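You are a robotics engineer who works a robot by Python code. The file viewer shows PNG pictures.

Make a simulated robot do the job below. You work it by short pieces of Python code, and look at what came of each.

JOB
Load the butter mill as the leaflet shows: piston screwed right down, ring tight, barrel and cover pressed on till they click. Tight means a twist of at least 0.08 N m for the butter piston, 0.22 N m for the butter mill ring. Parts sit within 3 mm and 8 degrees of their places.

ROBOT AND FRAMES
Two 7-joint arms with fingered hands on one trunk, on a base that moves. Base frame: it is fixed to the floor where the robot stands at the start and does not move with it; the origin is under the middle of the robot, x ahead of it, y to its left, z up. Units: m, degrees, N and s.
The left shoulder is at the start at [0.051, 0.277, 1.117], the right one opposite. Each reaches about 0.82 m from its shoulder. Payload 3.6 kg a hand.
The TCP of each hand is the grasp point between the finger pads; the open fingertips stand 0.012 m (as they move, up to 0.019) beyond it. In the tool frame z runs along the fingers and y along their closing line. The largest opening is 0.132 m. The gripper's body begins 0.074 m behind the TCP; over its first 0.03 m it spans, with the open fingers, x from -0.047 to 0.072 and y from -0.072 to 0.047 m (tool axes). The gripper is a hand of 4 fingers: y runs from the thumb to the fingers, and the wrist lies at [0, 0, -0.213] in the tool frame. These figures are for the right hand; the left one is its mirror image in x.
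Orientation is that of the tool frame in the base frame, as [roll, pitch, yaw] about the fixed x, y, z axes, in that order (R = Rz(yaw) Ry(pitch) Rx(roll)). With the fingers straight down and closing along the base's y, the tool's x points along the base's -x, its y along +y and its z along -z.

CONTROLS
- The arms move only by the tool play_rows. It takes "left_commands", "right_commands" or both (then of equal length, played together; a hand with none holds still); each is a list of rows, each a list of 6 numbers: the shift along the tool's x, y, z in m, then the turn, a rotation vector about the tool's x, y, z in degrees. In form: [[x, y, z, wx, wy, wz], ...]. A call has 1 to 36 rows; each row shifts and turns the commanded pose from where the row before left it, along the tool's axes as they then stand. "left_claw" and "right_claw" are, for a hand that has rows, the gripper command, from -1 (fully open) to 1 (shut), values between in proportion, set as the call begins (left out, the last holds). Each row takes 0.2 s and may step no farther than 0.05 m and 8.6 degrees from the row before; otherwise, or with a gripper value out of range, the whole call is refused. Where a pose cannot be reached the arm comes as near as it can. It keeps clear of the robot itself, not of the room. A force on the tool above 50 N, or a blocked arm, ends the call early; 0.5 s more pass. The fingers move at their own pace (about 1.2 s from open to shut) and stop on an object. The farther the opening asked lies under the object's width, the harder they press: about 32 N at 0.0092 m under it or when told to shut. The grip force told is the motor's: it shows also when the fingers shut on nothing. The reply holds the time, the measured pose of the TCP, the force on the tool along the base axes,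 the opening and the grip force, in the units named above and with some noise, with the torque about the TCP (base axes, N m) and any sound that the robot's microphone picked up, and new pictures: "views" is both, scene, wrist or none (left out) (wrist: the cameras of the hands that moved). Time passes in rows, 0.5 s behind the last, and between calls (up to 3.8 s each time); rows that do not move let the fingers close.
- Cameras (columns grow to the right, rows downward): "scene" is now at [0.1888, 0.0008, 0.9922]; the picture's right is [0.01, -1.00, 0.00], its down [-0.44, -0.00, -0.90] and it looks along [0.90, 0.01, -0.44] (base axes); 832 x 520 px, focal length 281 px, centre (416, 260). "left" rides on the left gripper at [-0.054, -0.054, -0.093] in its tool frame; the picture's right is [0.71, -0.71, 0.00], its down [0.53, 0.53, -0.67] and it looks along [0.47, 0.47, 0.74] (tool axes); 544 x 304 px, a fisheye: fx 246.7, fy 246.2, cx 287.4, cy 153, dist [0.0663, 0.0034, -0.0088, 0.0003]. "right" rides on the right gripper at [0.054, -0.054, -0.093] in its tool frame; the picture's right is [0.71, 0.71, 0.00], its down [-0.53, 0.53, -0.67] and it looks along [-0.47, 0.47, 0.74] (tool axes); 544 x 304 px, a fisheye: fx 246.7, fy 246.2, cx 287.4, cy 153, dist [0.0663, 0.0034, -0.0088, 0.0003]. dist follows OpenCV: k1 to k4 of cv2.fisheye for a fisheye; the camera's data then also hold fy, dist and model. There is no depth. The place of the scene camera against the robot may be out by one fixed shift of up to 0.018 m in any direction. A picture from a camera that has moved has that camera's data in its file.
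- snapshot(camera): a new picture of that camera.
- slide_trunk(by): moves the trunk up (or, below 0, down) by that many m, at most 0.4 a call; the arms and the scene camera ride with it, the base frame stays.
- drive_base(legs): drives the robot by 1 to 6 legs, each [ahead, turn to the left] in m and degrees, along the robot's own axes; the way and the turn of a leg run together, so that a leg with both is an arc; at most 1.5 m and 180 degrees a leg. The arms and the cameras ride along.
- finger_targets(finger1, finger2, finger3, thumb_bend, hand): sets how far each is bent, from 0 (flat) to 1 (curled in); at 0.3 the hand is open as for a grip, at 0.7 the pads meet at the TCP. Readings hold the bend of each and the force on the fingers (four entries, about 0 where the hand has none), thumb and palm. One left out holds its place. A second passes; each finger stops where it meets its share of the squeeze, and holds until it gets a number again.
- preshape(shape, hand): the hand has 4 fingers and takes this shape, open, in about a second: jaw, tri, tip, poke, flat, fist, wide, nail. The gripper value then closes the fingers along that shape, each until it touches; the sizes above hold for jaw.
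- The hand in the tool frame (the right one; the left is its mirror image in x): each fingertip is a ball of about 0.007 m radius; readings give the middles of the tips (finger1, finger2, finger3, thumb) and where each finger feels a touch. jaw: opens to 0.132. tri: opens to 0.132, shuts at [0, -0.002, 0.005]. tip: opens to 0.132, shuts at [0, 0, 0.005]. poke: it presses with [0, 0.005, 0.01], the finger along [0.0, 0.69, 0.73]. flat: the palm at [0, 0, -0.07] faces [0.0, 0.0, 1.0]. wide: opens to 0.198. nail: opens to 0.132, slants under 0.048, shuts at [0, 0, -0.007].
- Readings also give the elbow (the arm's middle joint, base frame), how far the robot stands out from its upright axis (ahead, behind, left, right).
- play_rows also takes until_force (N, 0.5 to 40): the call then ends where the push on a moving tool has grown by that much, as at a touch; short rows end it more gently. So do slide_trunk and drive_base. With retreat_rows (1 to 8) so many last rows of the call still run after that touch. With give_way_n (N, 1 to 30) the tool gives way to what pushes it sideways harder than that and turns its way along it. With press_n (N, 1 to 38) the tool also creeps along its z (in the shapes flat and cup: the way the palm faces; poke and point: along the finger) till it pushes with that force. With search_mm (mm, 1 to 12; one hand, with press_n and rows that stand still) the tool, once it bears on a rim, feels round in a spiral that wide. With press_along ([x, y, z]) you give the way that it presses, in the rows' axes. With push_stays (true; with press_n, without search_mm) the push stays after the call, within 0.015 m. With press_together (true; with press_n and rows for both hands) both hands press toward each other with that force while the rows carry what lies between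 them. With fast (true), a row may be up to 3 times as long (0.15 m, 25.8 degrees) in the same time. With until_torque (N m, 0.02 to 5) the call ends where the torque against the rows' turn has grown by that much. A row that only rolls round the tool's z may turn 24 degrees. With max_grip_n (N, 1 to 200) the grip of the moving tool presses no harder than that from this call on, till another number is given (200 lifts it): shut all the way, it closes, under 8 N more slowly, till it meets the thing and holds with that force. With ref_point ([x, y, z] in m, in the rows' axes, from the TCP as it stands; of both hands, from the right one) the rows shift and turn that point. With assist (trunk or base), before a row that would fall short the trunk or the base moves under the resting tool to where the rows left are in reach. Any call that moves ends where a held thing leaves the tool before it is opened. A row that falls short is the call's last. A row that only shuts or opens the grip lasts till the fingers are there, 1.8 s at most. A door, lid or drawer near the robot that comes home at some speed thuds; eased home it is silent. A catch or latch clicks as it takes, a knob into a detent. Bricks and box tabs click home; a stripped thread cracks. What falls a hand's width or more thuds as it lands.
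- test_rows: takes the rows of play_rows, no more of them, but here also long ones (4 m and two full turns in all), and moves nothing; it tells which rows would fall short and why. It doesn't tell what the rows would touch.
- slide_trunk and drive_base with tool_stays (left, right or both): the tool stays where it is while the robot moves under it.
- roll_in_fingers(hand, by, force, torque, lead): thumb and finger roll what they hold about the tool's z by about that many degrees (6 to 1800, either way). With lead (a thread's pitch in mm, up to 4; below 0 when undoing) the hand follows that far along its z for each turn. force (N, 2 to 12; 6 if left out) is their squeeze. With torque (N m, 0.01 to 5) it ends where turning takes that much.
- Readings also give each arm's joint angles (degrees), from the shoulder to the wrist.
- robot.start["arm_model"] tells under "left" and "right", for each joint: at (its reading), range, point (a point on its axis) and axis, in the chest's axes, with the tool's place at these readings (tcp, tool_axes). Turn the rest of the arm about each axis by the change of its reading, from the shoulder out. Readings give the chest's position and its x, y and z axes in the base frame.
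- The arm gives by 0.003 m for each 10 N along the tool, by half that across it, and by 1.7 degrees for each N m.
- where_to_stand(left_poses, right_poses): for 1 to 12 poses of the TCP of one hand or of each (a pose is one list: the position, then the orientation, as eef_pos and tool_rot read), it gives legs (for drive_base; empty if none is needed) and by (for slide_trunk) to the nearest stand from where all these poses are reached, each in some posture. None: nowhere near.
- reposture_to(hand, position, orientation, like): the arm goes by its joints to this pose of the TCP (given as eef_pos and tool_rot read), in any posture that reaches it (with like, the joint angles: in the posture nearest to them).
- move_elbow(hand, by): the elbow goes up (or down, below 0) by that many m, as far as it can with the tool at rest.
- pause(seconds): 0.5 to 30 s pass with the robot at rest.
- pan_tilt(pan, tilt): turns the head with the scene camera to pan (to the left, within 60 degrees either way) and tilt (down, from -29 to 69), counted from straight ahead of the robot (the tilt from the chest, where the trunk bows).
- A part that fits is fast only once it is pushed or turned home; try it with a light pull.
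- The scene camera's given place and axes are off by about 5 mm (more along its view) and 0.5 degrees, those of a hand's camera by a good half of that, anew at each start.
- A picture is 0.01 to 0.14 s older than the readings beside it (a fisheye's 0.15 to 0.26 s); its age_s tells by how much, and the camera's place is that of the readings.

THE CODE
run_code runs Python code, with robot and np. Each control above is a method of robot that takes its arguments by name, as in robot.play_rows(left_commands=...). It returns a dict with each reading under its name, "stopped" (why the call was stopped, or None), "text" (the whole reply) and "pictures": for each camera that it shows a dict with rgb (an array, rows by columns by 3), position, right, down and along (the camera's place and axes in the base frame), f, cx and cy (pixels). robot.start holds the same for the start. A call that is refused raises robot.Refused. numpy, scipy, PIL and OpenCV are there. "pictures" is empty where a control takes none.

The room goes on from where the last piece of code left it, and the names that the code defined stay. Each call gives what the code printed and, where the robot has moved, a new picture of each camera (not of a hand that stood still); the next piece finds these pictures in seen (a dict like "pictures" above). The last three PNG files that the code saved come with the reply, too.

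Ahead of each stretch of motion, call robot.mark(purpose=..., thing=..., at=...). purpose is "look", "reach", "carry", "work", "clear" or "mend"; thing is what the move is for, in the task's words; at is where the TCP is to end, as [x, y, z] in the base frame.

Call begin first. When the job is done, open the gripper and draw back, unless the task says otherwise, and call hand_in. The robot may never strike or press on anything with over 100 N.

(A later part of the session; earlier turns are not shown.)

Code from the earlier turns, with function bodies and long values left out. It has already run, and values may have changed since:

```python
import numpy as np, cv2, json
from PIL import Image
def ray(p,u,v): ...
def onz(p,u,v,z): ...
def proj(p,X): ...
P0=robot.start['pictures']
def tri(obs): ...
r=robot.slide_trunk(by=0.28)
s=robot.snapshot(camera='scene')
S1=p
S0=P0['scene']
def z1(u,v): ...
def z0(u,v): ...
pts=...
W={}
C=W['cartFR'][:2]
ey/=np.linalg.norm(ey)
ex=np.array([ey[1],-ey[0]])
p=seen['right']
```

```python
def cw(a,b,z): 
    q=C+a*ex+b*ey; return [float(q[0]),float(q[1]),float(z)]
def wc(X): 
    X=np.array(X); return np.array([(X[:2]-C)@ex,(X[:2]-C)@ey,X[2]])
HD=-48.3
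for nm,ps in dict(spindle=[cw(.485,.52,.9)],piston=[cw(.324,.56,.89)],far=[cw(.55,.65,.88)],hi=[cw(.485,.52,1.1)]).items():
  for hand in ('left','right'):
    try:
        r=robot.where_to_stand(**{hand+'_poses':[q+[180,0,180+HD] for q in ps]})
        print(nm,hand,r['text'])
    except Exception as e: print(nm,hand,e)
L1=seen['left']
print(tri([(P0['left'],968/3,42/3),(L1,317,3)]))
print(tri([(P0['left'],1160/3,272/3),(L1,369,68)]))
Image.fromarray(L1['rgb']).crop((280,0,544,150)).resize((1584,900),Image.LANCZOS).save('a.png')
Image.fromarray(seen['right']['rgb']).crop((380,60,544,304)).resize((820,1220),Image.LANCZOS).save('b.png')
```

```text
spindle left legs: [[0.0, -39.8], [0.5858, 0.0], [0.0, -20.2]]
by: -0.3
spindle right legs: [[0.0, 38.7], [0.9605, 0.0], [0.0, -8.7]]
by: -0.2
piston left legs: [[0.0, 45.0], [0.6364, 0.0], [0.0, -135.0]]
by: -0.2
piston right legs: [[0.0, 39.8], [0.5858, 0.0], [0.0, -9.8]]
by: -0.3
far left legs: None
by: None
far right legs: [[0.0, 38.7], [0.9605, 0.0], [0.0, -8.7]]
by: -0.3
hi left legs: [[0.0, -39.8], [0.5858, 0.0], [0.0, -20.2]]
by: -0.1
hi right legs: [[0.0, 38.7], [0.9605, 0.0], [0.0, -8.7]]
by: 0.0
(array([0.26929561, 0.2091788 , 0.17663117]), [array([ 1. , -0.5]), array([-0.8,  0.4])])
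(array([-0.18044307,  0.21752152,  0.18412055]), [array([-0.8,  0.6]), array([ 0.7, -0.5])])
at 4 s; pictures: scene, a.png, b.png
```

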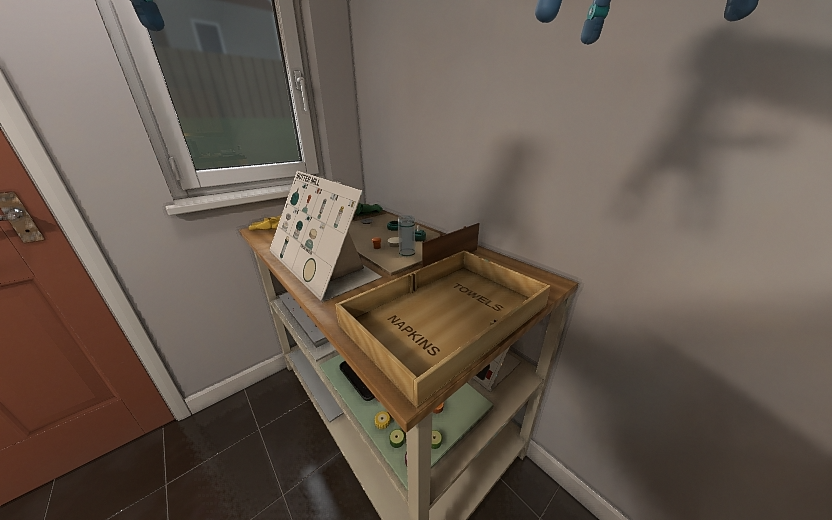

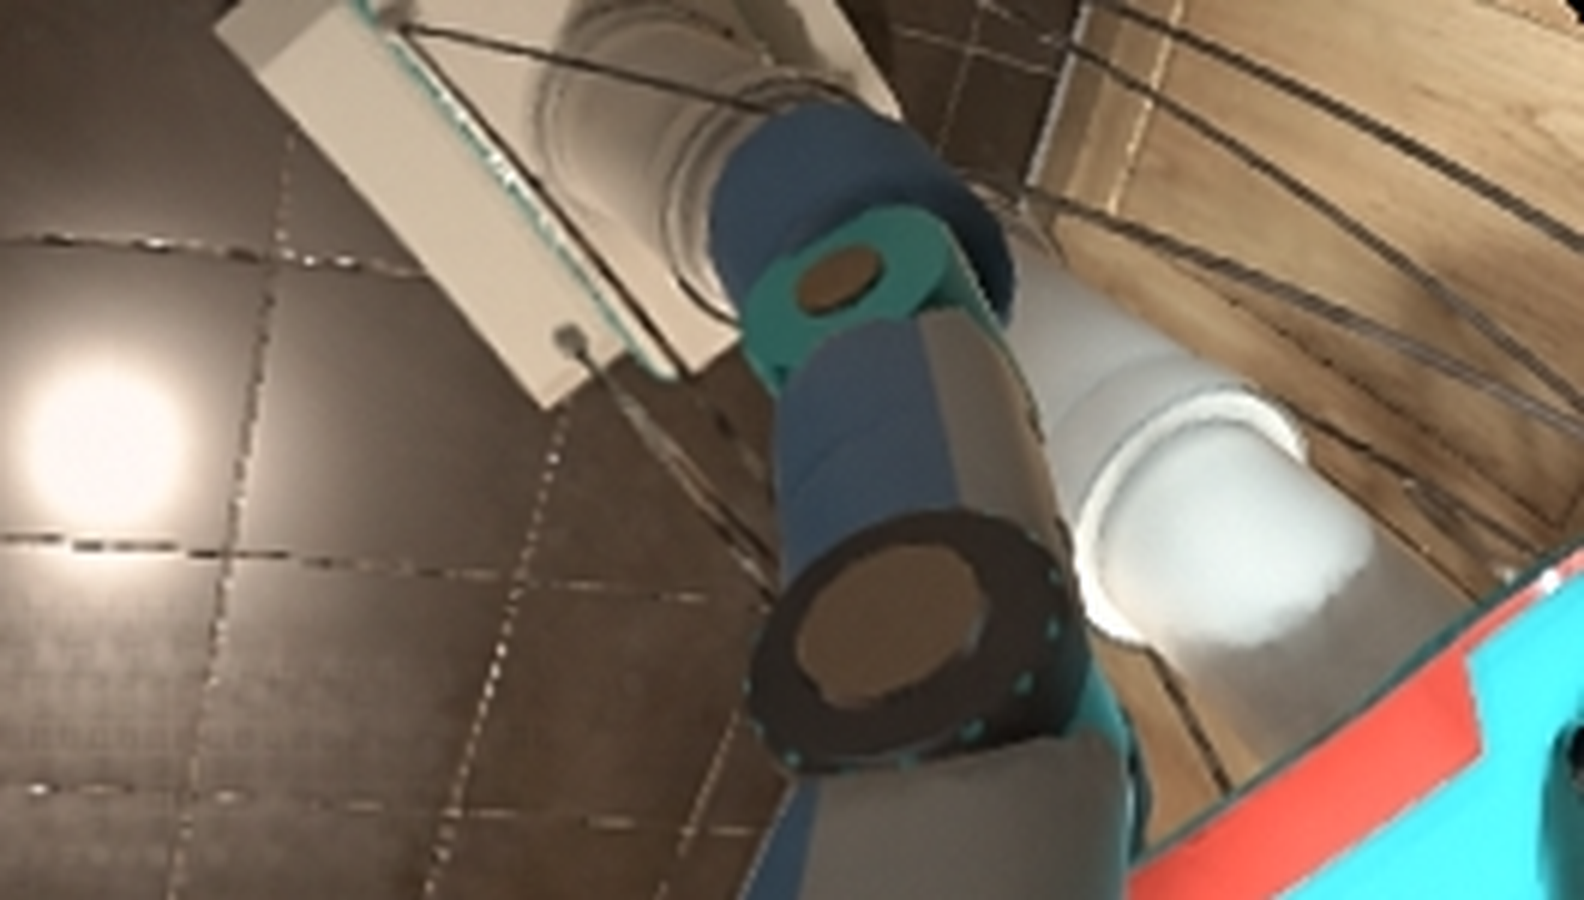

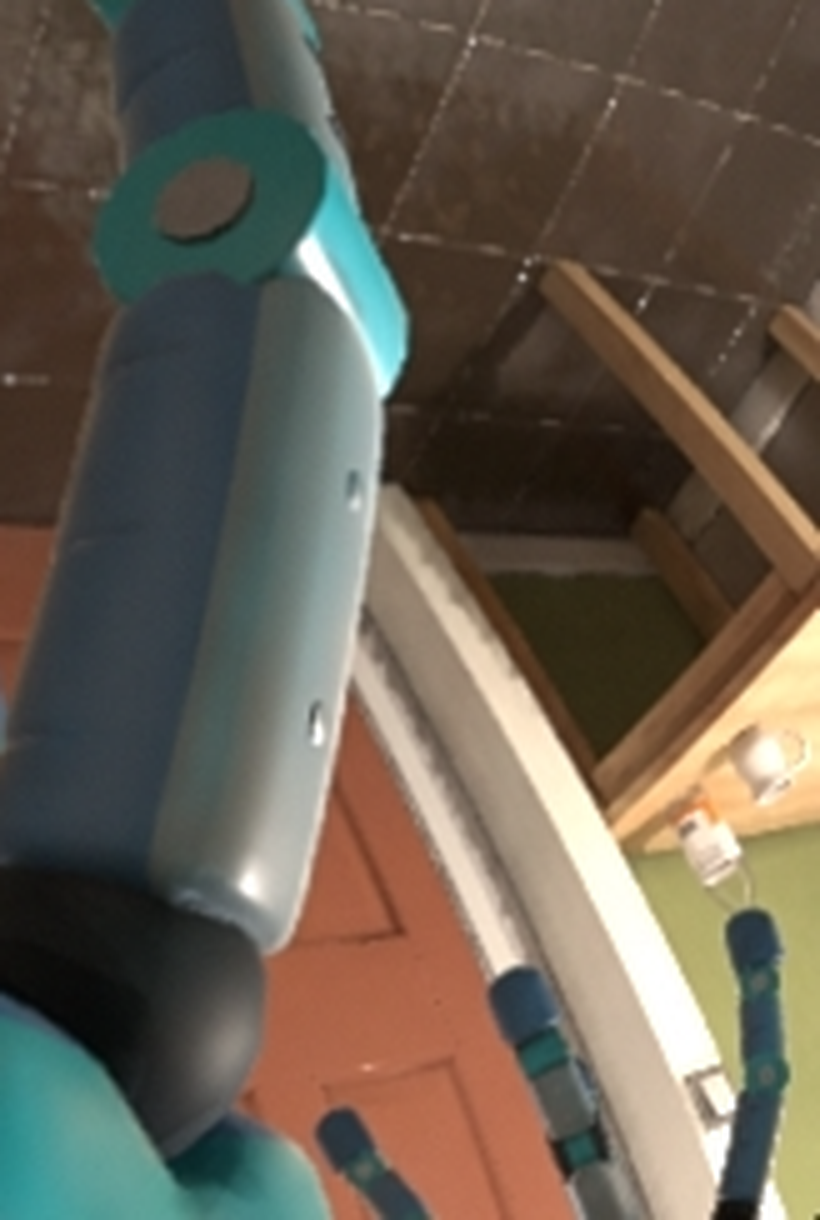

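```python
for dz in (0.16,0.3,0.4):
    rows=[[0,0,dz,0,0,0]]+[[-0.03,0,0,0,0,0]]*12
    r=robot.test_rows(right_commands=rows); print(dz,r['text'][:900]); print()
def standof(r):
    if r['legs'] is None: return None
    x,y,h=0.0016,-0.0007,-0.2
    for a,t in r['legs']:
        if abs(t)>1e-6 and abs(a)>1e-6:
            R=a/np.radians(t); x+=R*(np.sin(np.radians(h+t))-np.sin(np.radians(h))); y+=-R*(np.cos(np.radians(h+t))-np.cos(np.radians(h)))
        else:
            x+=a*np.cos(np.radians(h)); y+=a*np.sin(np.radians(h))
        h+=t
    q=wc([x,y,0]); return round(q[0],3),round(q[1],3),round(h-HD,1),r['by']
for e in (0.1,0.2,0.25,0.3,0.35,0.4):
  for y in (0.33,0.55):
    r=robot.where_to_stand(left_poses=[cw(e,y+0.05,.9)+[180,0,180+HD]],right_poses=[cw(e,y-0.05,.9)+[180,0,180+HD]])
    print(e,y,standof(r))
```

```text
0.16 right hand would fall short: row 7, 8, 9, 10, 11, 12, 13 (row 7: the arm is stretched; short by 0.022 m and 0.0 degrees; no clear posture reaches the last pose from here; it does with the base 0.3 m ahead and 0.0 to the left; with assist the robot looks for a place from which the rows are in reach)
right fingertips at the last pose, as now bent (base frame): [[0.763, -0.171, 1.179], [0.835, -0.099, 1.179], [0.907, -0.171, 1.179], [0.835, -0.244, 1.179]]

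0.3 right hand would fall short: row 6, 7, 8, 9, 10, 11, 12, 13 (row 6: the arm is stretched; short by 0.009 m and 0.0 degrees; no clear posture reaches the last pose from here; it does with the base 0.3 m ahead and 0.0 to the left; with assist the robot looks for a place from which the rows are in reach)
right fingertips at the last pose, as now bent (base frame): [[0.763, -0.171, 1.039], [0.835, -0.099, 1.039], [0.907, -0.171, 1.039], [0.835, -0.244, 1.039]]

0.4 right hand would fall short: row 5, 6, 7, 8, 9, 10, 11, 12, 13 (row 5: the arm is stretched; short by 0.011 m and 0.0 degrees; no clear posture reaches the last pose from here; it does with the base 0.3 m ahead and 0.0 to the left; with assist the robot looks for a place from which the rows are in reach)
right fingertips at the last pose, as now bent (base frame): [[0.763, -0.171, 0.939], [0.835, -0.099, 0.939], [0.907, -0.171, 0.939], [0.835, -0.244, 0.939]]

0.1 0.33 (np.float64(-0.335), np.float64(0.159), 18.1, -0.3)
0.1 0.55 (np.float64(-0.296), np.float64(0.427), 18.1, -0.2)
0.2 0.33 (np.float64(-0.296), np.float64(0.427), -11.9, -0.3)
0.2 0.55 (np.float64(-0.296), np.float64(0.427), 18.1, -0.3)
0.25 0.33 (np.float64(-0.296), np.float64(0.427), -11.9, -0.3)
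0.25 0.55 None
0.3 0.33 None
0.3 0.55 None
0.35 0.33 None
0.35 0.55 None
0.4 0.33 None
0.4 0.55 None
at 4 s; pictures: scene
```

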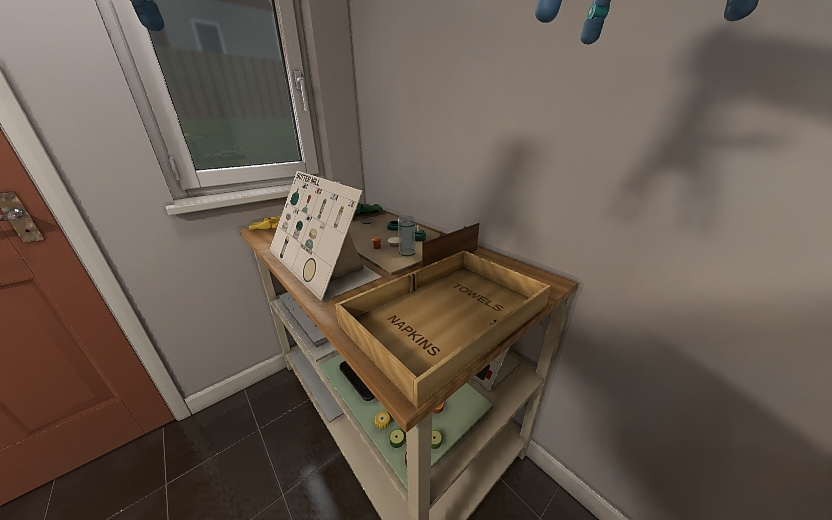

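```python
robot.mark(purpose="reach",thing="butter mill parts",at=cw(-0.09,0.43,1.342))
r=robot.drive_base(legs=[[0.134,41.9],[0.2,0]])
print(r['stopped'],r['robot x, y, heading'],wc(list(r['robot x, y, heading'][:2])+[0]),r['stands out'])
r=robot.pan_tilt(pan=-55,tilt=28)
S2=r['pictures']['scene']; print({k:v for k,v in S2.items() if k!='rgb'})
Image.fromarray(S2['rgb']).crop((216,160,616,410)).resize((1600,1000),Image.LANCZOS).save('a.png')
```

```text
None [0.2804, 0.1619, 41.4] [-0.24208378 -0.05436379  0.        ] [0.554, 0.257, 0.532, 0.464]
{'position': array([0.4478, 0.1877, 1.27  ]), 'right': array([-2.304e-01, -9.731e-01,  7.000e-04]), 'down': array([-0.4564,  0.1074, -0.8833]), 'along': array([ 0.8594, -0.2038, -0.4688]), 'f': 281.2, 'cx': 416.0, 'cy': 260.0, 'age_s': 0.019}
at 10 s; pictures: scene, right, left, a.png
```

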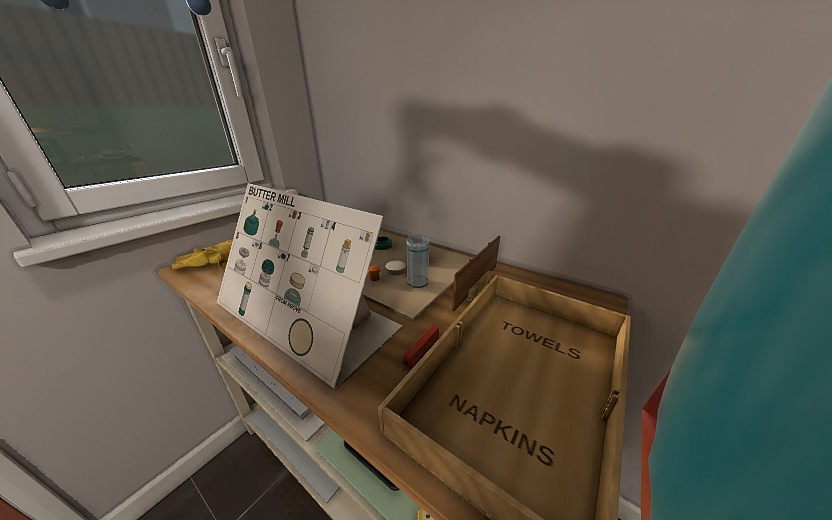

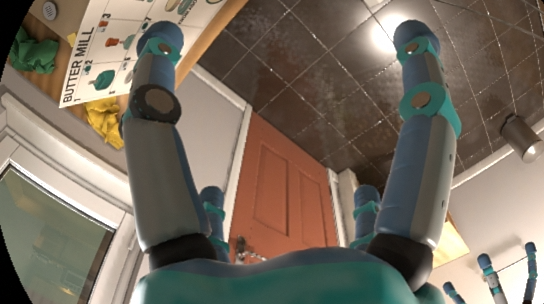

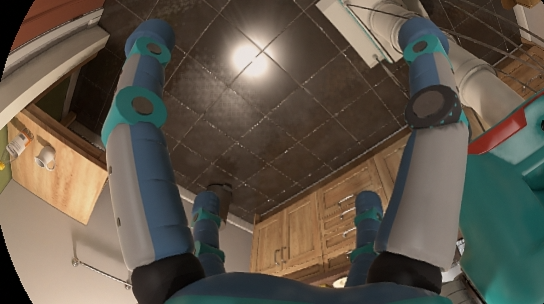

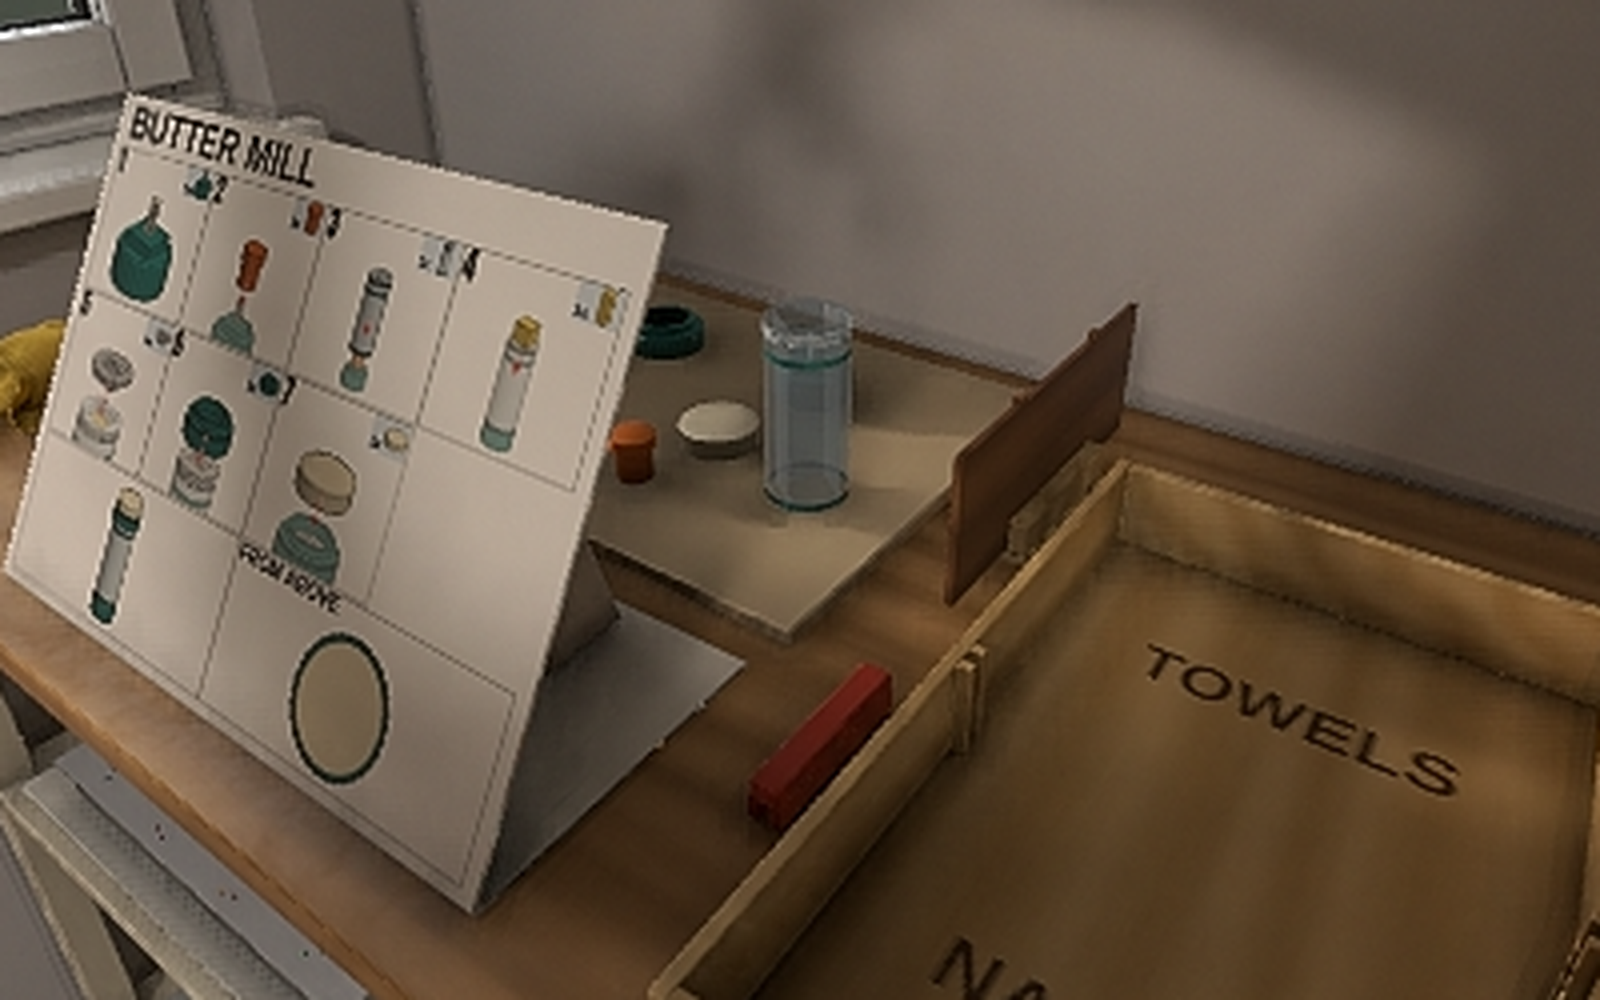

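```python
def snap(cam,n=4):
    ps=[robot.snapshot(camera=cam)['pictures'][cam] for _ in range(n)]
    p=dict(ps[-1]); p['rgb']=np.clip(np.mean([q['rgb'].astype(float) for q in ps],0)+.5,0,255).astype(np.uint8)
    for k in ('position','right','down','along'): p[k]=np.mean([q[k] for q in ps],0)
    return p
def crop(p,box,sc,name,gamma=1.0):
    a=p['rgb'].astype(float)/255
    im=Image.fromarray((a**gamma*255).astype(np.uint8)).crop(box)
    im.resize((int(im.width*sc),int(im.height*sc)),Image.BICUBIC).save(name)
S2=snap('scene',6)
def z2(u,v): return (216+u/4,160+v/4)
for n,b in dict(leafTL=z2(128,93),leafTR=z2(669,225),leafBR=z2(473,912),leafBL=z2(3,570),cartFL=(155,271),pistontop=z2(633,432),barreltop=z2(807,317),boardTL=z2(955,460),boardTR=z2(1135,303),trayNL=z2(650,990)).items():
    X,e=tri([(S0,*pts[n][0]),(S1,*pts[n][1]),(S2,*b)]); print(n,X.round(3),wc(X).round(3),e); W[n]=X
crop(S2,(330,215,480,325),10,'a.png',0.75)
# rectify the leaflet
src=np.float32([z2(128,93),z2(669,225),z2(473,912),z2(3,570)])-0.5
Hm=cv2.getPerspectiveTransform(src,np.float32([[0,0],[1600,0],[1600,1200],[0,1200]]))
Image.fromarray(((cv2.warpPerspective(S2['rgb'],Hm,(1600,1200),flags=cv2.INTER_CUBIC)/255.)**0.75*255).astype(np.uint8)).save('b.png')
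crop(S2,(140,260,440,520),4.5,'c.png',0.7)
```

```text
leafTL [1.185 0.416 1.119] [0.17  0.79  1.119] [array([0.2, 0.1]), array([-0.2, -0.3]), array([0.2, 0.3])]
leafTR [0.887 0.139 1.119] [0.178 0.384 1.119] [array([ 0.5, -0.4]), array([-0.1,  0.6]), array([-0.5, -0.4])]
leafBR [0.789 0.249 0.857] [0.032 0.383 0.857] [array([ 0.1, -0.2]), array([-0.1,  0.3]), array([-0.1, -0.2])]
leafBL [1.1   0.531 0.857] [0.028 0.803 0.857] [array([0.1, 0.1]), array([-0.2, -0.1]), array([0.3, 0. ])]
cartFL [1.329 0.773 0.85 ] [-1.000e-03  1.135e+00  8.500e-01] [array([ 0.2, -0. ]), array([-0.5,  0.2]), array([ 0.6, -0.3])]
pistontop [1.109 0.146 0.899] [0.321 0.554 0.899] [array([ 0.2, -0.2]), array([0. , 0.3]), array([-0.3, -0.1])]
barreltop [1.06  0.038 0.992] [0.369 0.446 0.992] [array([0.3, 0.1]), array([-0.3, -0.3]), array([0. , 0.3])]
boardTL [ 0.931 -0.013  0.961] [0.321 0.315 0.961] [array([0.2, 0.1]), array([-0.4,  0.2]), array([ 0.3, -0.4])]
boardTR [ 1.099 -0.208  0.963] [0.578 0.311 0.963] [array([-0.2,  0.2]), array([-0. ,  0.1]), array([ 0.3, -0.3])]
trayNL [0.697 0.181 0.912] [0.021 0.269 0.912] [array([0.4, 0.3]), array([-0.3, -0.5]), array([0.1, 0.7])]
at 10 s; pictures: a.png, b.png, c.png
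```

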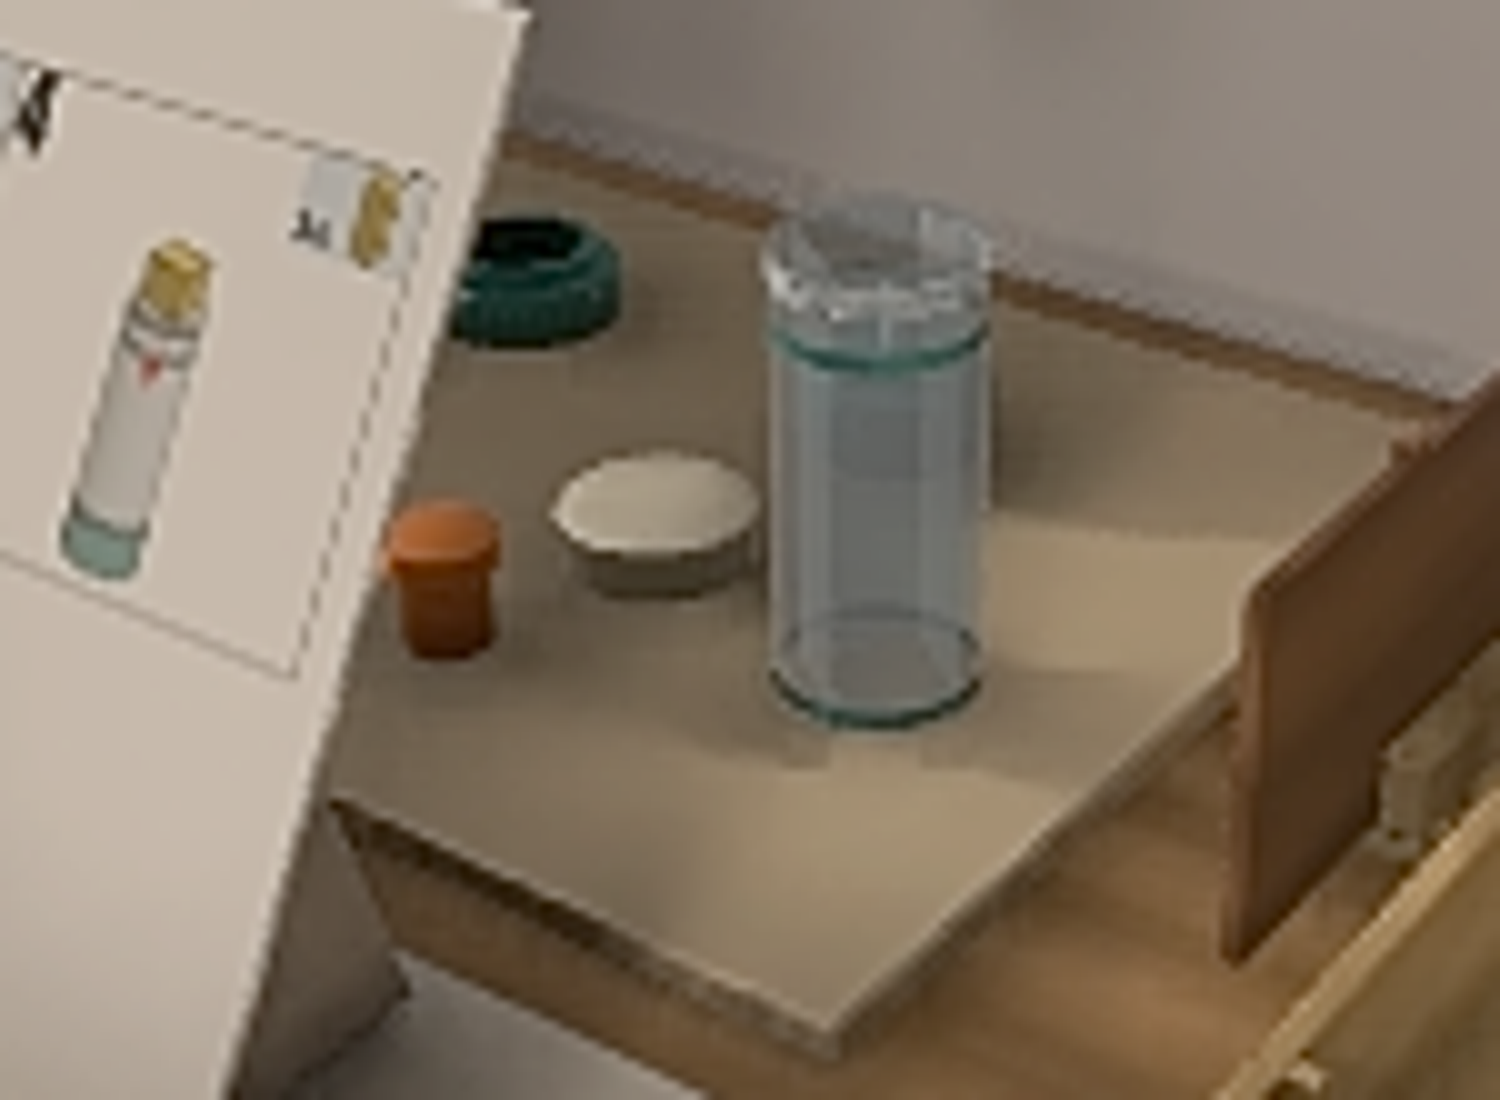

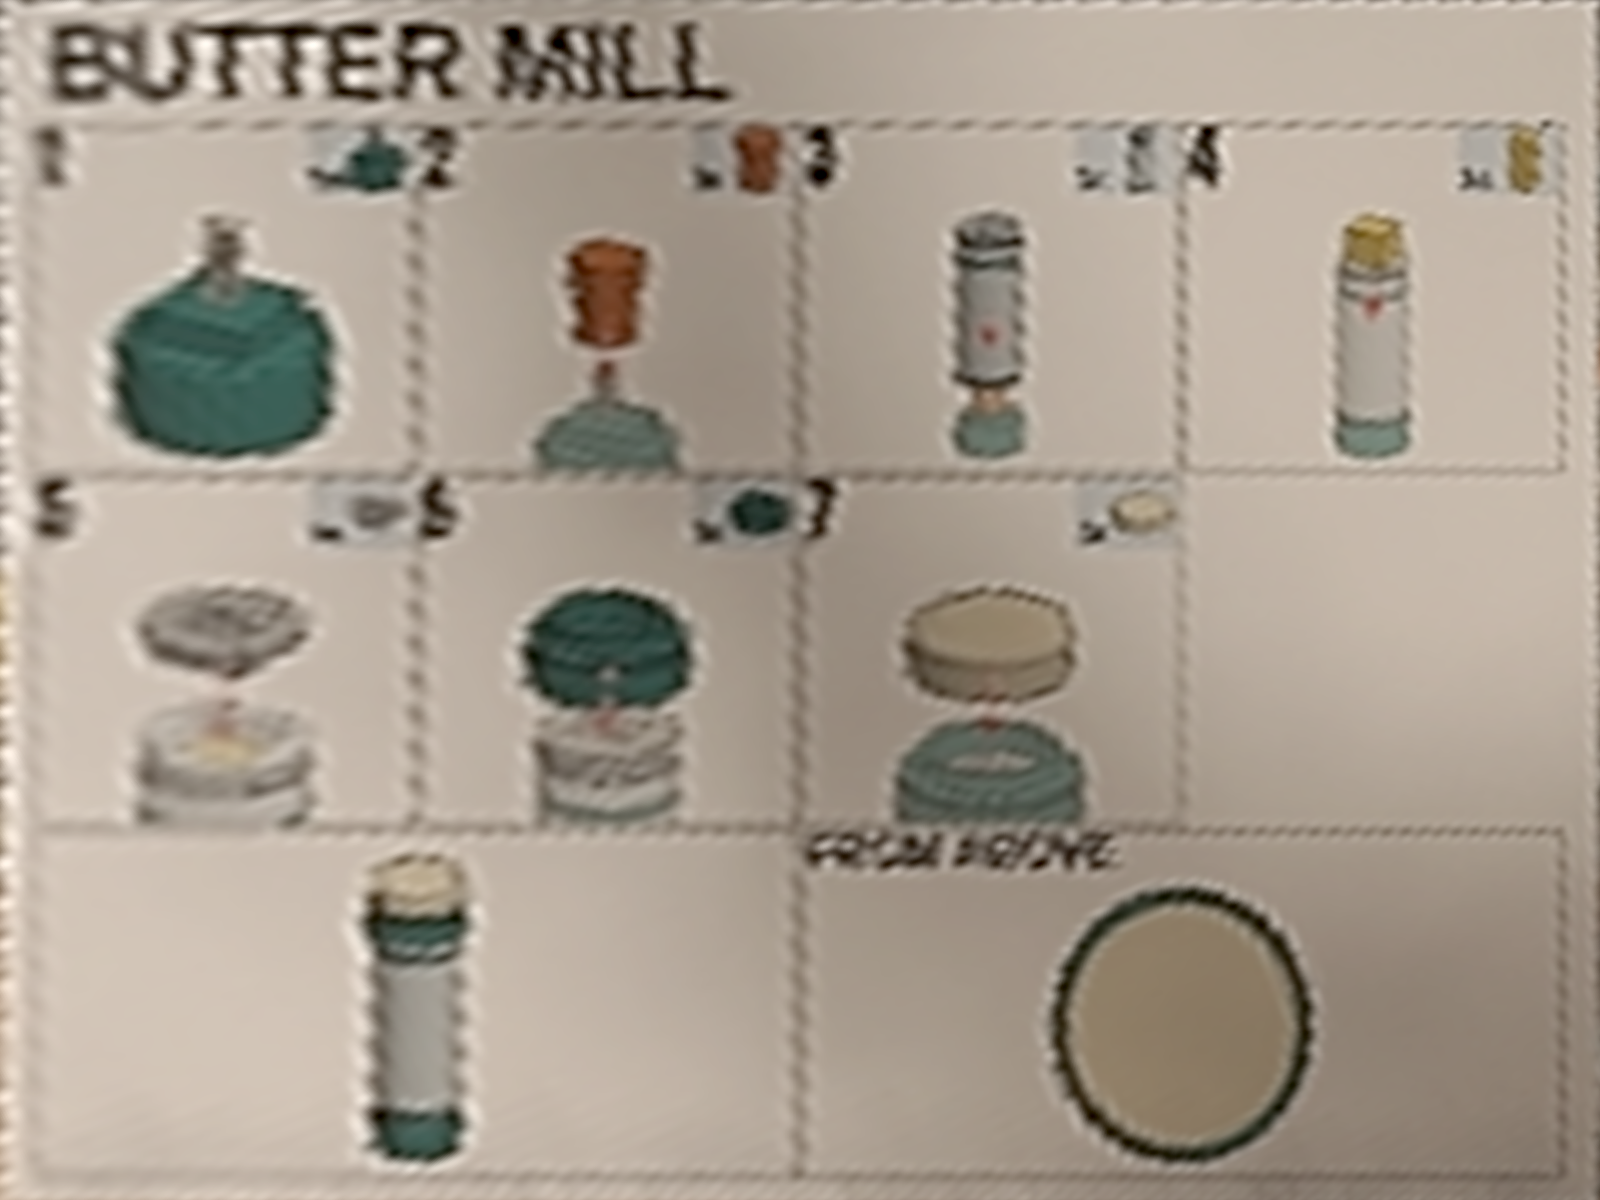

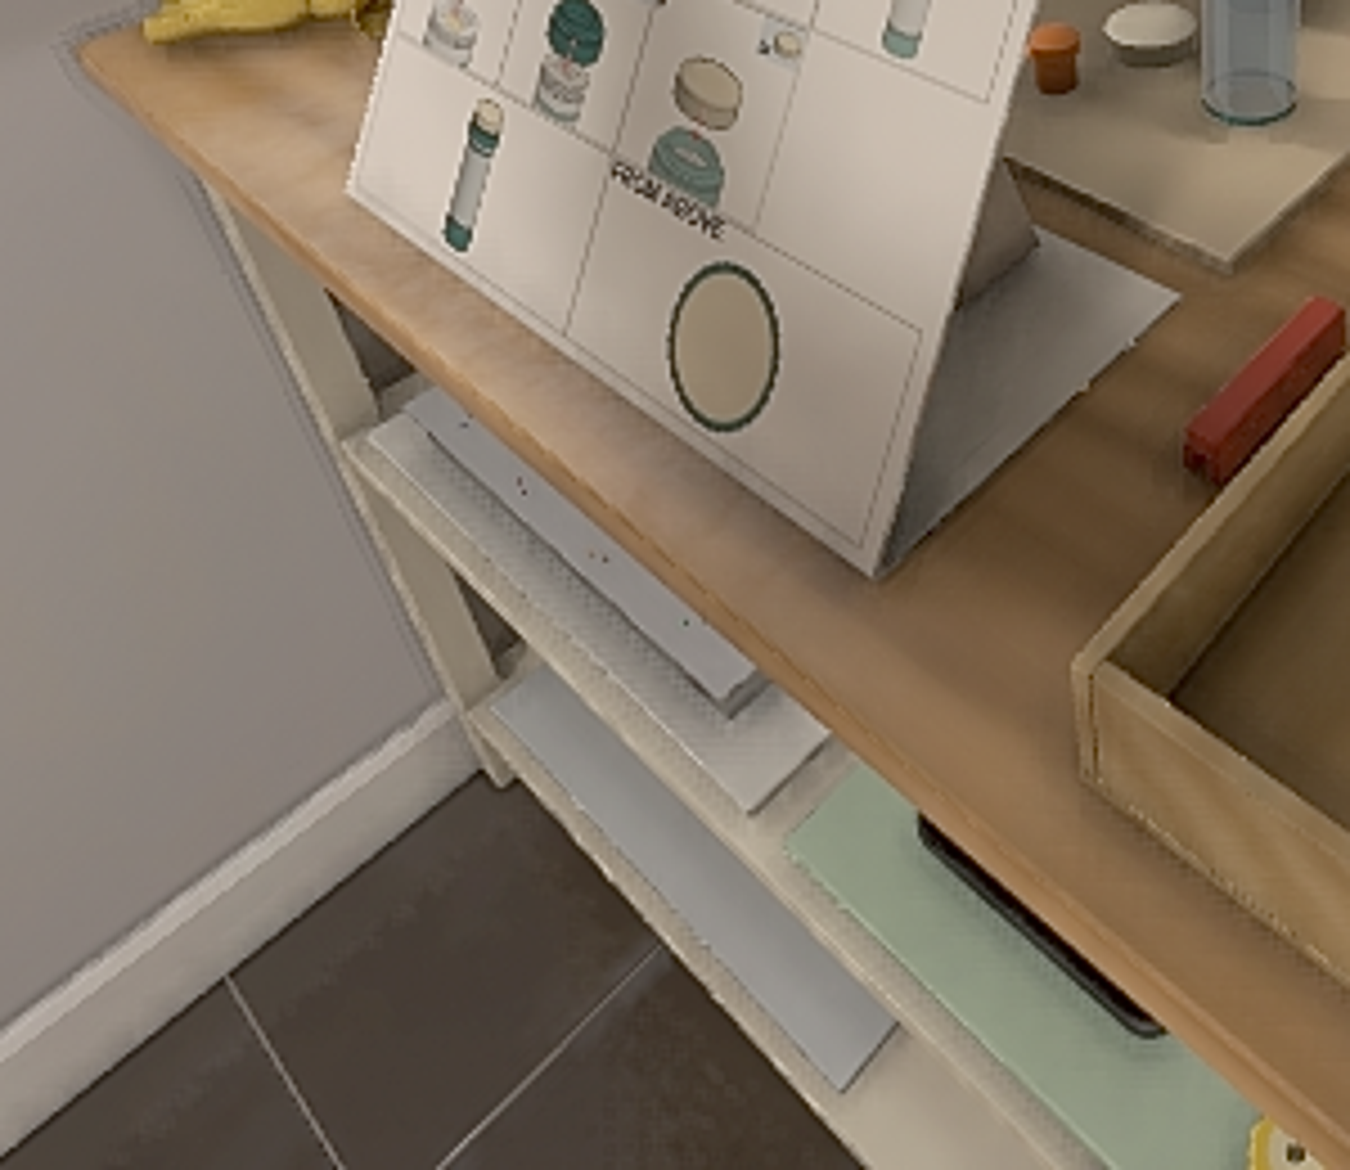

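```python
from scipy.spatial.transform import Rotation as Rot
from scipy.optimize import least_squares
R2=seen['right']; 
ZM=0.863
print('leg',wc(onz(S2,251,435,0)).round(3))
print('disc',wc(onz(R2,50,10,ZM+.003)).round(3),'disc S1',wc(onz(S1,*z1(668,486),ZM+.003)).round(3))
print('ring',wc(onz(S2,330+53.5,215+29.5,ZM+.008)).round(3),wc(onz(S1,*z1(775,502),ZM+.01)).round(3))
print('cover',wc(onz(S2,330+65.5,215+50.5,ZM+.018)).round(3))
print('mat corner',wc(onz(S2,330+83,215+103,ZM)).round(3))
AM=robot.start['arm_model']
def fk(hand,q):
    m=AM[hand]; T=np.eye(4); P=[]
    for i in range(7):
        a=np.array(m['axis'][i]);a/=np.linalg.norm(a);p=np.array(m['point'][i])
        P.append(T[:3,:3]@p+T[:3,3])
        Rr=Rot.from_rotvec(a*np.radians(q[i]-m['at'][i])).as_matrix()
        Ti=np.eye(4);Ti[:3,:3]=Rr;Ti[:3,3]=p-Rr@p;T=T@Ti
    tcp=T[:3,:3]@np.array(m['tcp'])+T[:3,3]
    R=T[:3,:3]@np.array(m['tool_axes']).T
    return tcp,R,np.array(P)
r=robot.test_rows(right_commands=[[0,0,0,0,0,0]]); print(r.keys())
last=robot.snapshot(camera='right'); print(last.keys())
print(last['text'])
crop(R2,(0,0,200,160),7,'a.png')
```

```text
leg [0.035 1.109 0.   ]
disc [0.434 0.81  0.866] disc S1 [0.453 0.828 0.866]
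ring [0.495 0.672 0.871] [0.499 0.689 0.873]
cover [0.39  0.536 0.881]
mat corner [0.249 0.375 0.863]
dict_keys(['stopped', 'text', 'every row is in reach', 'right fingertips at the last pose, as now bent (base frame)', 'pictures'])
dict_keys(['stopped', 'text', 'taken', 'pictures'])
taken
at 10 s; pictures: scene, a.png
```

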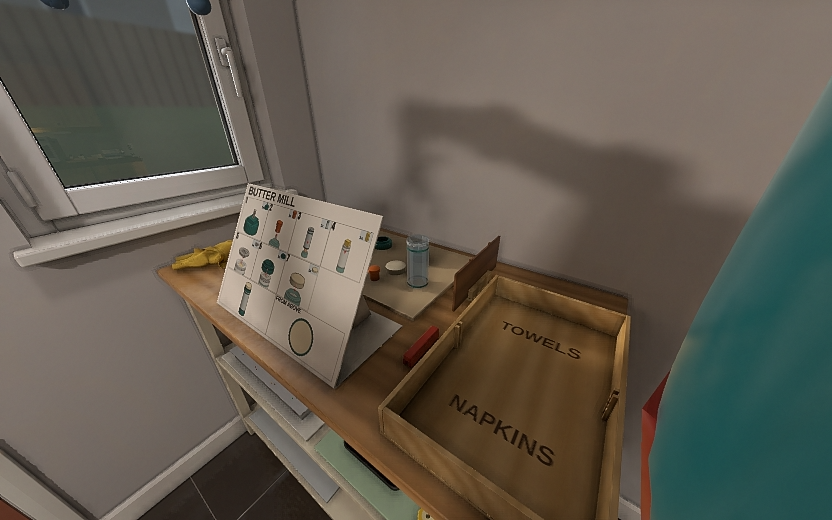

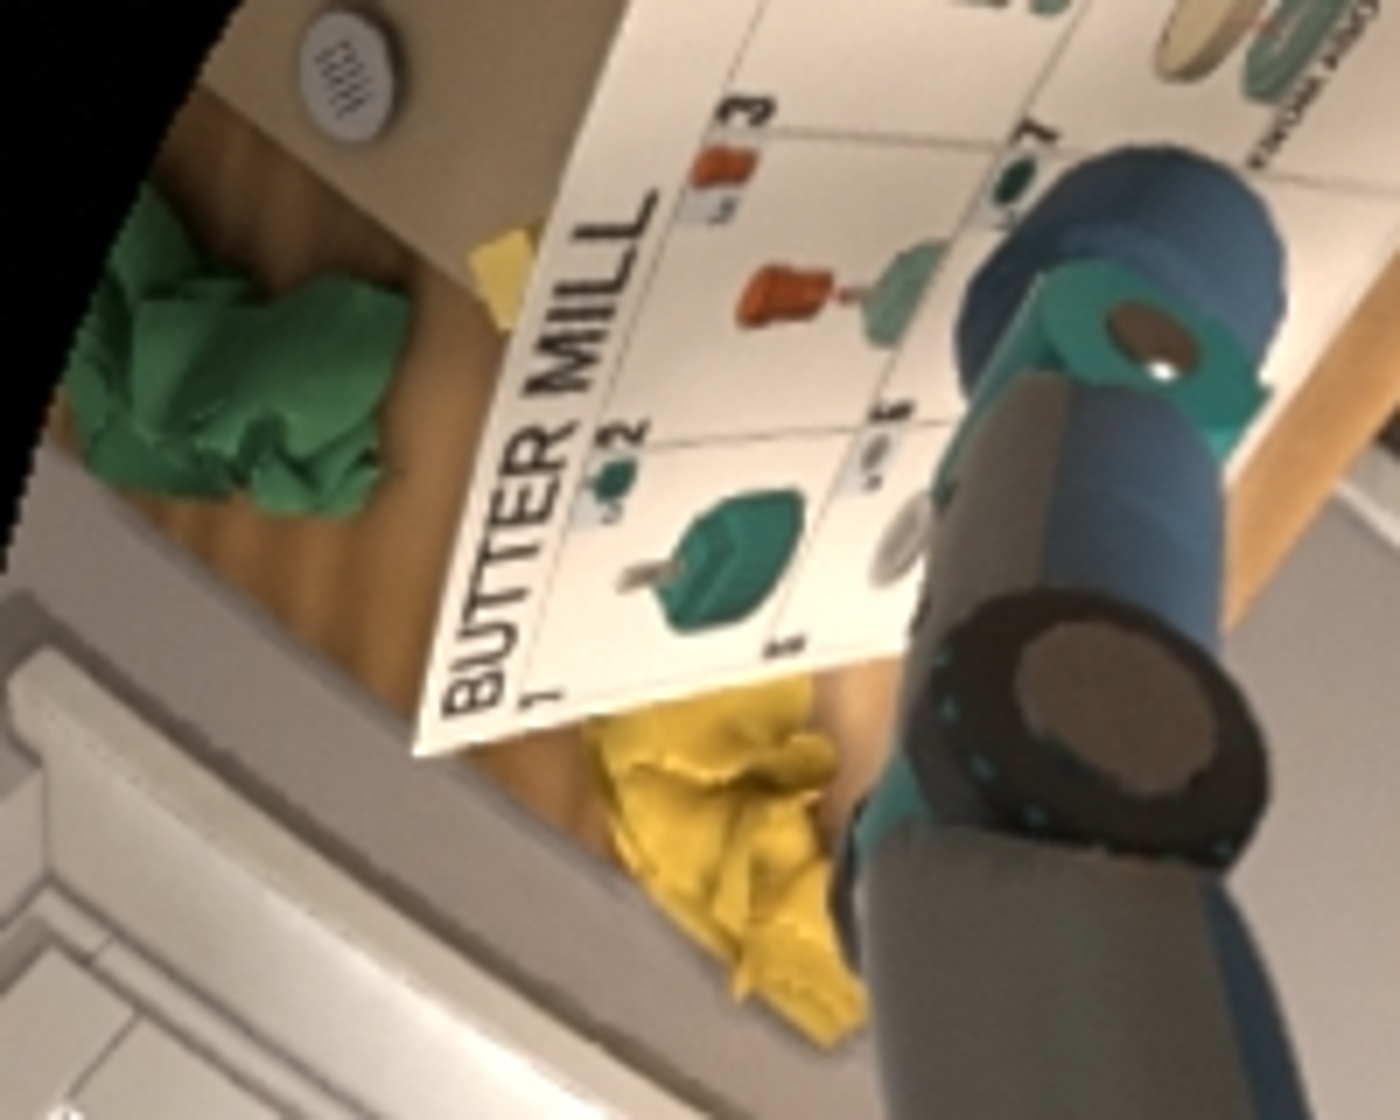

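```python
import os,glob
print(sorted(os.listdir('.'))[:40])
R1=dict(P0['right']); R1['position']=np.array([0.4219,-0.2262,1.4345])
X,e=tri([(R1,150+545/6,120+742/6),(R2,520/7,272/7)]); print('butter top',wc(X).round(3),e)
print('butter foot',wc(onz(R1,150+552/6,120+660/6,ZM)).round(3))
# window
for n,(a,b) in dict(handle=((304,109),(237,97)),sill=((167,208),(14,252))).items():
    X,e=tri([(S1,*a),(S2,*b)]);print(n,wc(X).round(3),e)
def segdist(a,b,c,d):
    t=np.linspace(0,1,25)[:,None];A=a+(b-a)*t;B=c+(d-c)*t
    return np.min(np.linalg.norm(A[:,None]-B[None],axis=2))
LT0=np.array([0.178,0.384,1.119]);LT1=np.array([0.17,0.79,1.119])
T=dict(piston=(.321,.554,.89),base=(.485,.52,.92),top=(.485,.52,1.03),hi=(.485,.52,1.14),barrel=(.369,.446,.97),butter=(.29,.8,.94),disc=(.44,.815,.868),ring=(.495,.675,.875),cover=(.39,.536,.875))
for eys,zs in ((.5,1.33),(.54,1.33),(.54,1.395),(.58,1.36)):
    Sh=np.array([.027,eys,zs]);print('shoulder',Sh)
    for n,t in T.items():
        Wr=np.array(t)+[0,0,.213];D=np.linalg.norm(Wr-Sh)
        l1,l2=.313,.289
        if D>l1+l2: print(n,'far',round(D,3));continue
        u=(Wr-Sh)/D;a=(l1**2-l2**2+D**2)/(2*D);h=np.sqrt(l1**2-a*a)
        up=np.array([0,0,1.])-u*u[2];up/=np.linalg.norm(up);bk=np.cross(u,up)
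        out=[]
        for ang in (0,45,70,90,110):
            E=Sh+a*u+h*(np.cos(np.radians(ang))*up+np.sin(np.radians(ang))*bk)
            out.append(round(min(segdist(Sh,E,LT0,LT1),segdist(E,Wr,LT0,LT1)),3))
        print(n,round(D,3),round(h,3),[float(o) for o in out])
```

```text
['.link', '.mark', '.new', '.shown', 'a.png', 'b.png', 'c.png', 'now.json', 'pics', 'printed.txt']
butter top [0.287 0.787 0.932] [array([ 0.4, -0.3]), array([-1., -0.])]
butter foot [0.291 0.787 0.863]
handle [0.384 1.176 1.315] [array([0.3, 1.5]), array([-0.6, -2.1])]
sill [-0.206  1.238  0.965] [array([-0.6, -0.2]), array([1.4, 0.2])]
shoulder [0.027 0.5   1.33 ]
piston 0.375 0.235 [0.147, 0.146, 0.136, 0.098, 0.044]
base 0.499 0.168 [0.232, 0.214, 0.179, 0.137, 0.088]
top 0.467 0.19 [0.255, 0.246, 0.22, 0.181, 0.131]
hi 0.459 0.194 [0.258, 0.258, 0.246, 0.218, 0.175]
barrel 0.376 0.235 [0.203, 0.2, 0.176, 0.142, 0.098]
butter 0.436 0.207 [0.125, 0.125, 0.125, 0.125, 0.106]
disc 0.576 0.087 [0.177, 0.165, 0.146, 0.126, 0.103]
ring 0.555 0.116 [0.199, 0.183, 0.159, 0.133, 0.103]
cover 0.438 0.206 [0.205, 0.195, 0.162, 0.113, 0.06]
shoulder [0.027 0.54  1.33 ]
piston 0.372 0.236 [0.147, 0.144, 0.126, 0.08, 0.02]
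base 0.499 0.168 [0.232, 0.214, 0.178, 0.132, 0.08]
top 0.467 0.19 [0.255, 0.247, 0.221, 0.178, 0.124]
hi 0.459 0.194 [0.258, 0.258, 0.248, 0.219, 0.173]
barrel 0.384 0.231 [0.203, 0.196, 0.168, 0.129, 0.08]
butter 0.41 0.22 [0.125, 0.125, 0.125, 0.125, 0.101]
disc 0.555 0.116 [0.195, 0.179, 0.155, 0.129, 0.1]
ring 0.544 0.129 [0.205, 0.187, 0.161, 0.131, 0.098]
cover 0.436 0.207 [0.206, 0.189, 0.15, 0.096, 0.036]
shoulder [0.027 0.54  1.395]
piston 0.415 0.218 [0.147, 0.144, 0.129, 0.095, 0.045]
base 0.528 0.144 [0.27, 0.247, 0.208, 0.162, 0.113]
top 0.483 0.179 [0.307, 0.294, 0.262, 0.213, 0.154]
hi 0.46 0.194 [0.313, 0.313, 0.298, 0.261, 0.205]
barrel 0.413 0.219 [0.203, 0.2, 0.177, 0.141, 0.096]
butter 0.442 0.204 [0.125, 0.125, 0.125, 0.125, 0.125]
disc 0.587 0.066 [0.184, 0.186, 0.17, 0.152, 0.131]
ring 0.576 0.088 [0.223, 0.208, 0.185, 0.161, 0.134]
cover 0.475 0.184 [0.206, 0.191, 0.158, 0.112, 0.059]
shoulder [0.027 0.58  1.36 ]
piston 0.391 0.228 [0.147, 0.141, 0.117, 0.074, 0.024]
base 0.515 0.156 [0.25, 0.229, 0.189, 0.14, 0.088]
top 0.477 0.184 [0.279, 0.27, 0.24, 0.191, 0.13]
hi 0.462 0.193 [0.282, 0.282, 0.272, 0.238, 0.184]
barrel 0.408 0.221 [0.203, 0.195, 0.165, 0.125, 0.076]
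butter 0.401 0.224 [0.125, 0.125, 0.125, 0.125, 0.109]
disc 0.551 0.121 [0.211, 0.2, 0.173, 0.145, 0.111]
ring 0.55 0.123 [0.222, 0.204, 0.175, 0.144, 0.109]
cover 0.456 0.196 [0.206, 0.184, 0.143, 0.091, 0.034]
at 10 s; pictures: none, as the robot has not moved
```

```python
robot.mark(purpose="reach",thing="butter mill parts",at=cw(-0.07,0.976,1.285))
r=robot.drive_base(legs=[[0.555,0.6]])
print(r['stopped'],r['robot x, y, heading'],wc(list(r['robot x, y, heading'][:2])+[0]),r['stands out'])
if r['stopped'] is None:
    r=robot.slide_trunk(by=-0.055)
cur=r
print(r['text'])
```

```text
None [0.702, 0.5355, 42.3] [-0.24057173  0.50894894  0.        ] [0.558, 0.251, 0.533, 0.463]
clock: 14.5
left_eef_pos: [0.8625, 1.0016, 1.2912]
left_tool_rot: [180.0, -0.2, -137.9]
left_ft_force: [-0.6, -0.4, -0.6]
left_ft_torque: [0.02, -0.01, 0.02]
left_grip_width: 0.1316
left_gripper_force: 0.1
left_shape: jaw
left_bend: [0.3, 0.3, 0.3, 0.3]
left_finger forces: [0.0, 0.0, 0.1, 0.0, 0.0, 0.0]
left_fingertips: [[-0.0725, -0.0002, 0.0048], [-0.0003, 0.0729, 0.0056], [0.0735, 0.0001, 0.0044], [0.0002, -0.073, 0.0054]]
left_joint angles: [83.4, 58.0, -47.7, 100.7, -78.3, 113.0, -26.3]
left_elbow: [0.608, 1.07, 1.3869]
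right_eef_pos: [1.1648, 0.7278, 1.2882]
right_tool_rot: [-179.9, 0.1, -137.8]
right_ft_force: [0.7, 0.2, 0.3]
right_ft_torque: [0.0, 0.03, 0.02]
right_grip_width: 0.1319
right_gripper_force: 0.0
right_shape: jaw
right_bend: [0.3, 0.3, 0.3, 0.3]
right_finger forces: [0.0, 0.0, 0.0, 0.0, 0.0, 0.1]
right_fingertips: [[0.0724, 0.0003, 0.0051], [-0.0004, 0.0723, 0.0056], [-0.0726, -0.0008, 0.0055], [-0.0002, -0.0728, 0.0053]]
right_joint angles: [86.9, 43.4, -48.4, 87.1, 93.9, -114.9, -27.0]
right_elbow: [1.2058, 0.4677, 1.3817]
trunk travel left (down, up): [-0.597, 0.078]
robot x, y, heading: [0.7019, 0.5355, 42.3]
stands out: [0.555, 0.25, 0.532, 0.464]
chest position: [0.6997, 0.5356, 1.3236]
chest axes: [[0.7416, 0.6709, -0.0019], [-0.6709, 0.7416, 0.0], [0.0015, 0.0013, 1.0]]
head pan, tilt: [-54.9, 27.9]
at 14 s; pictures: scene, right, left
```

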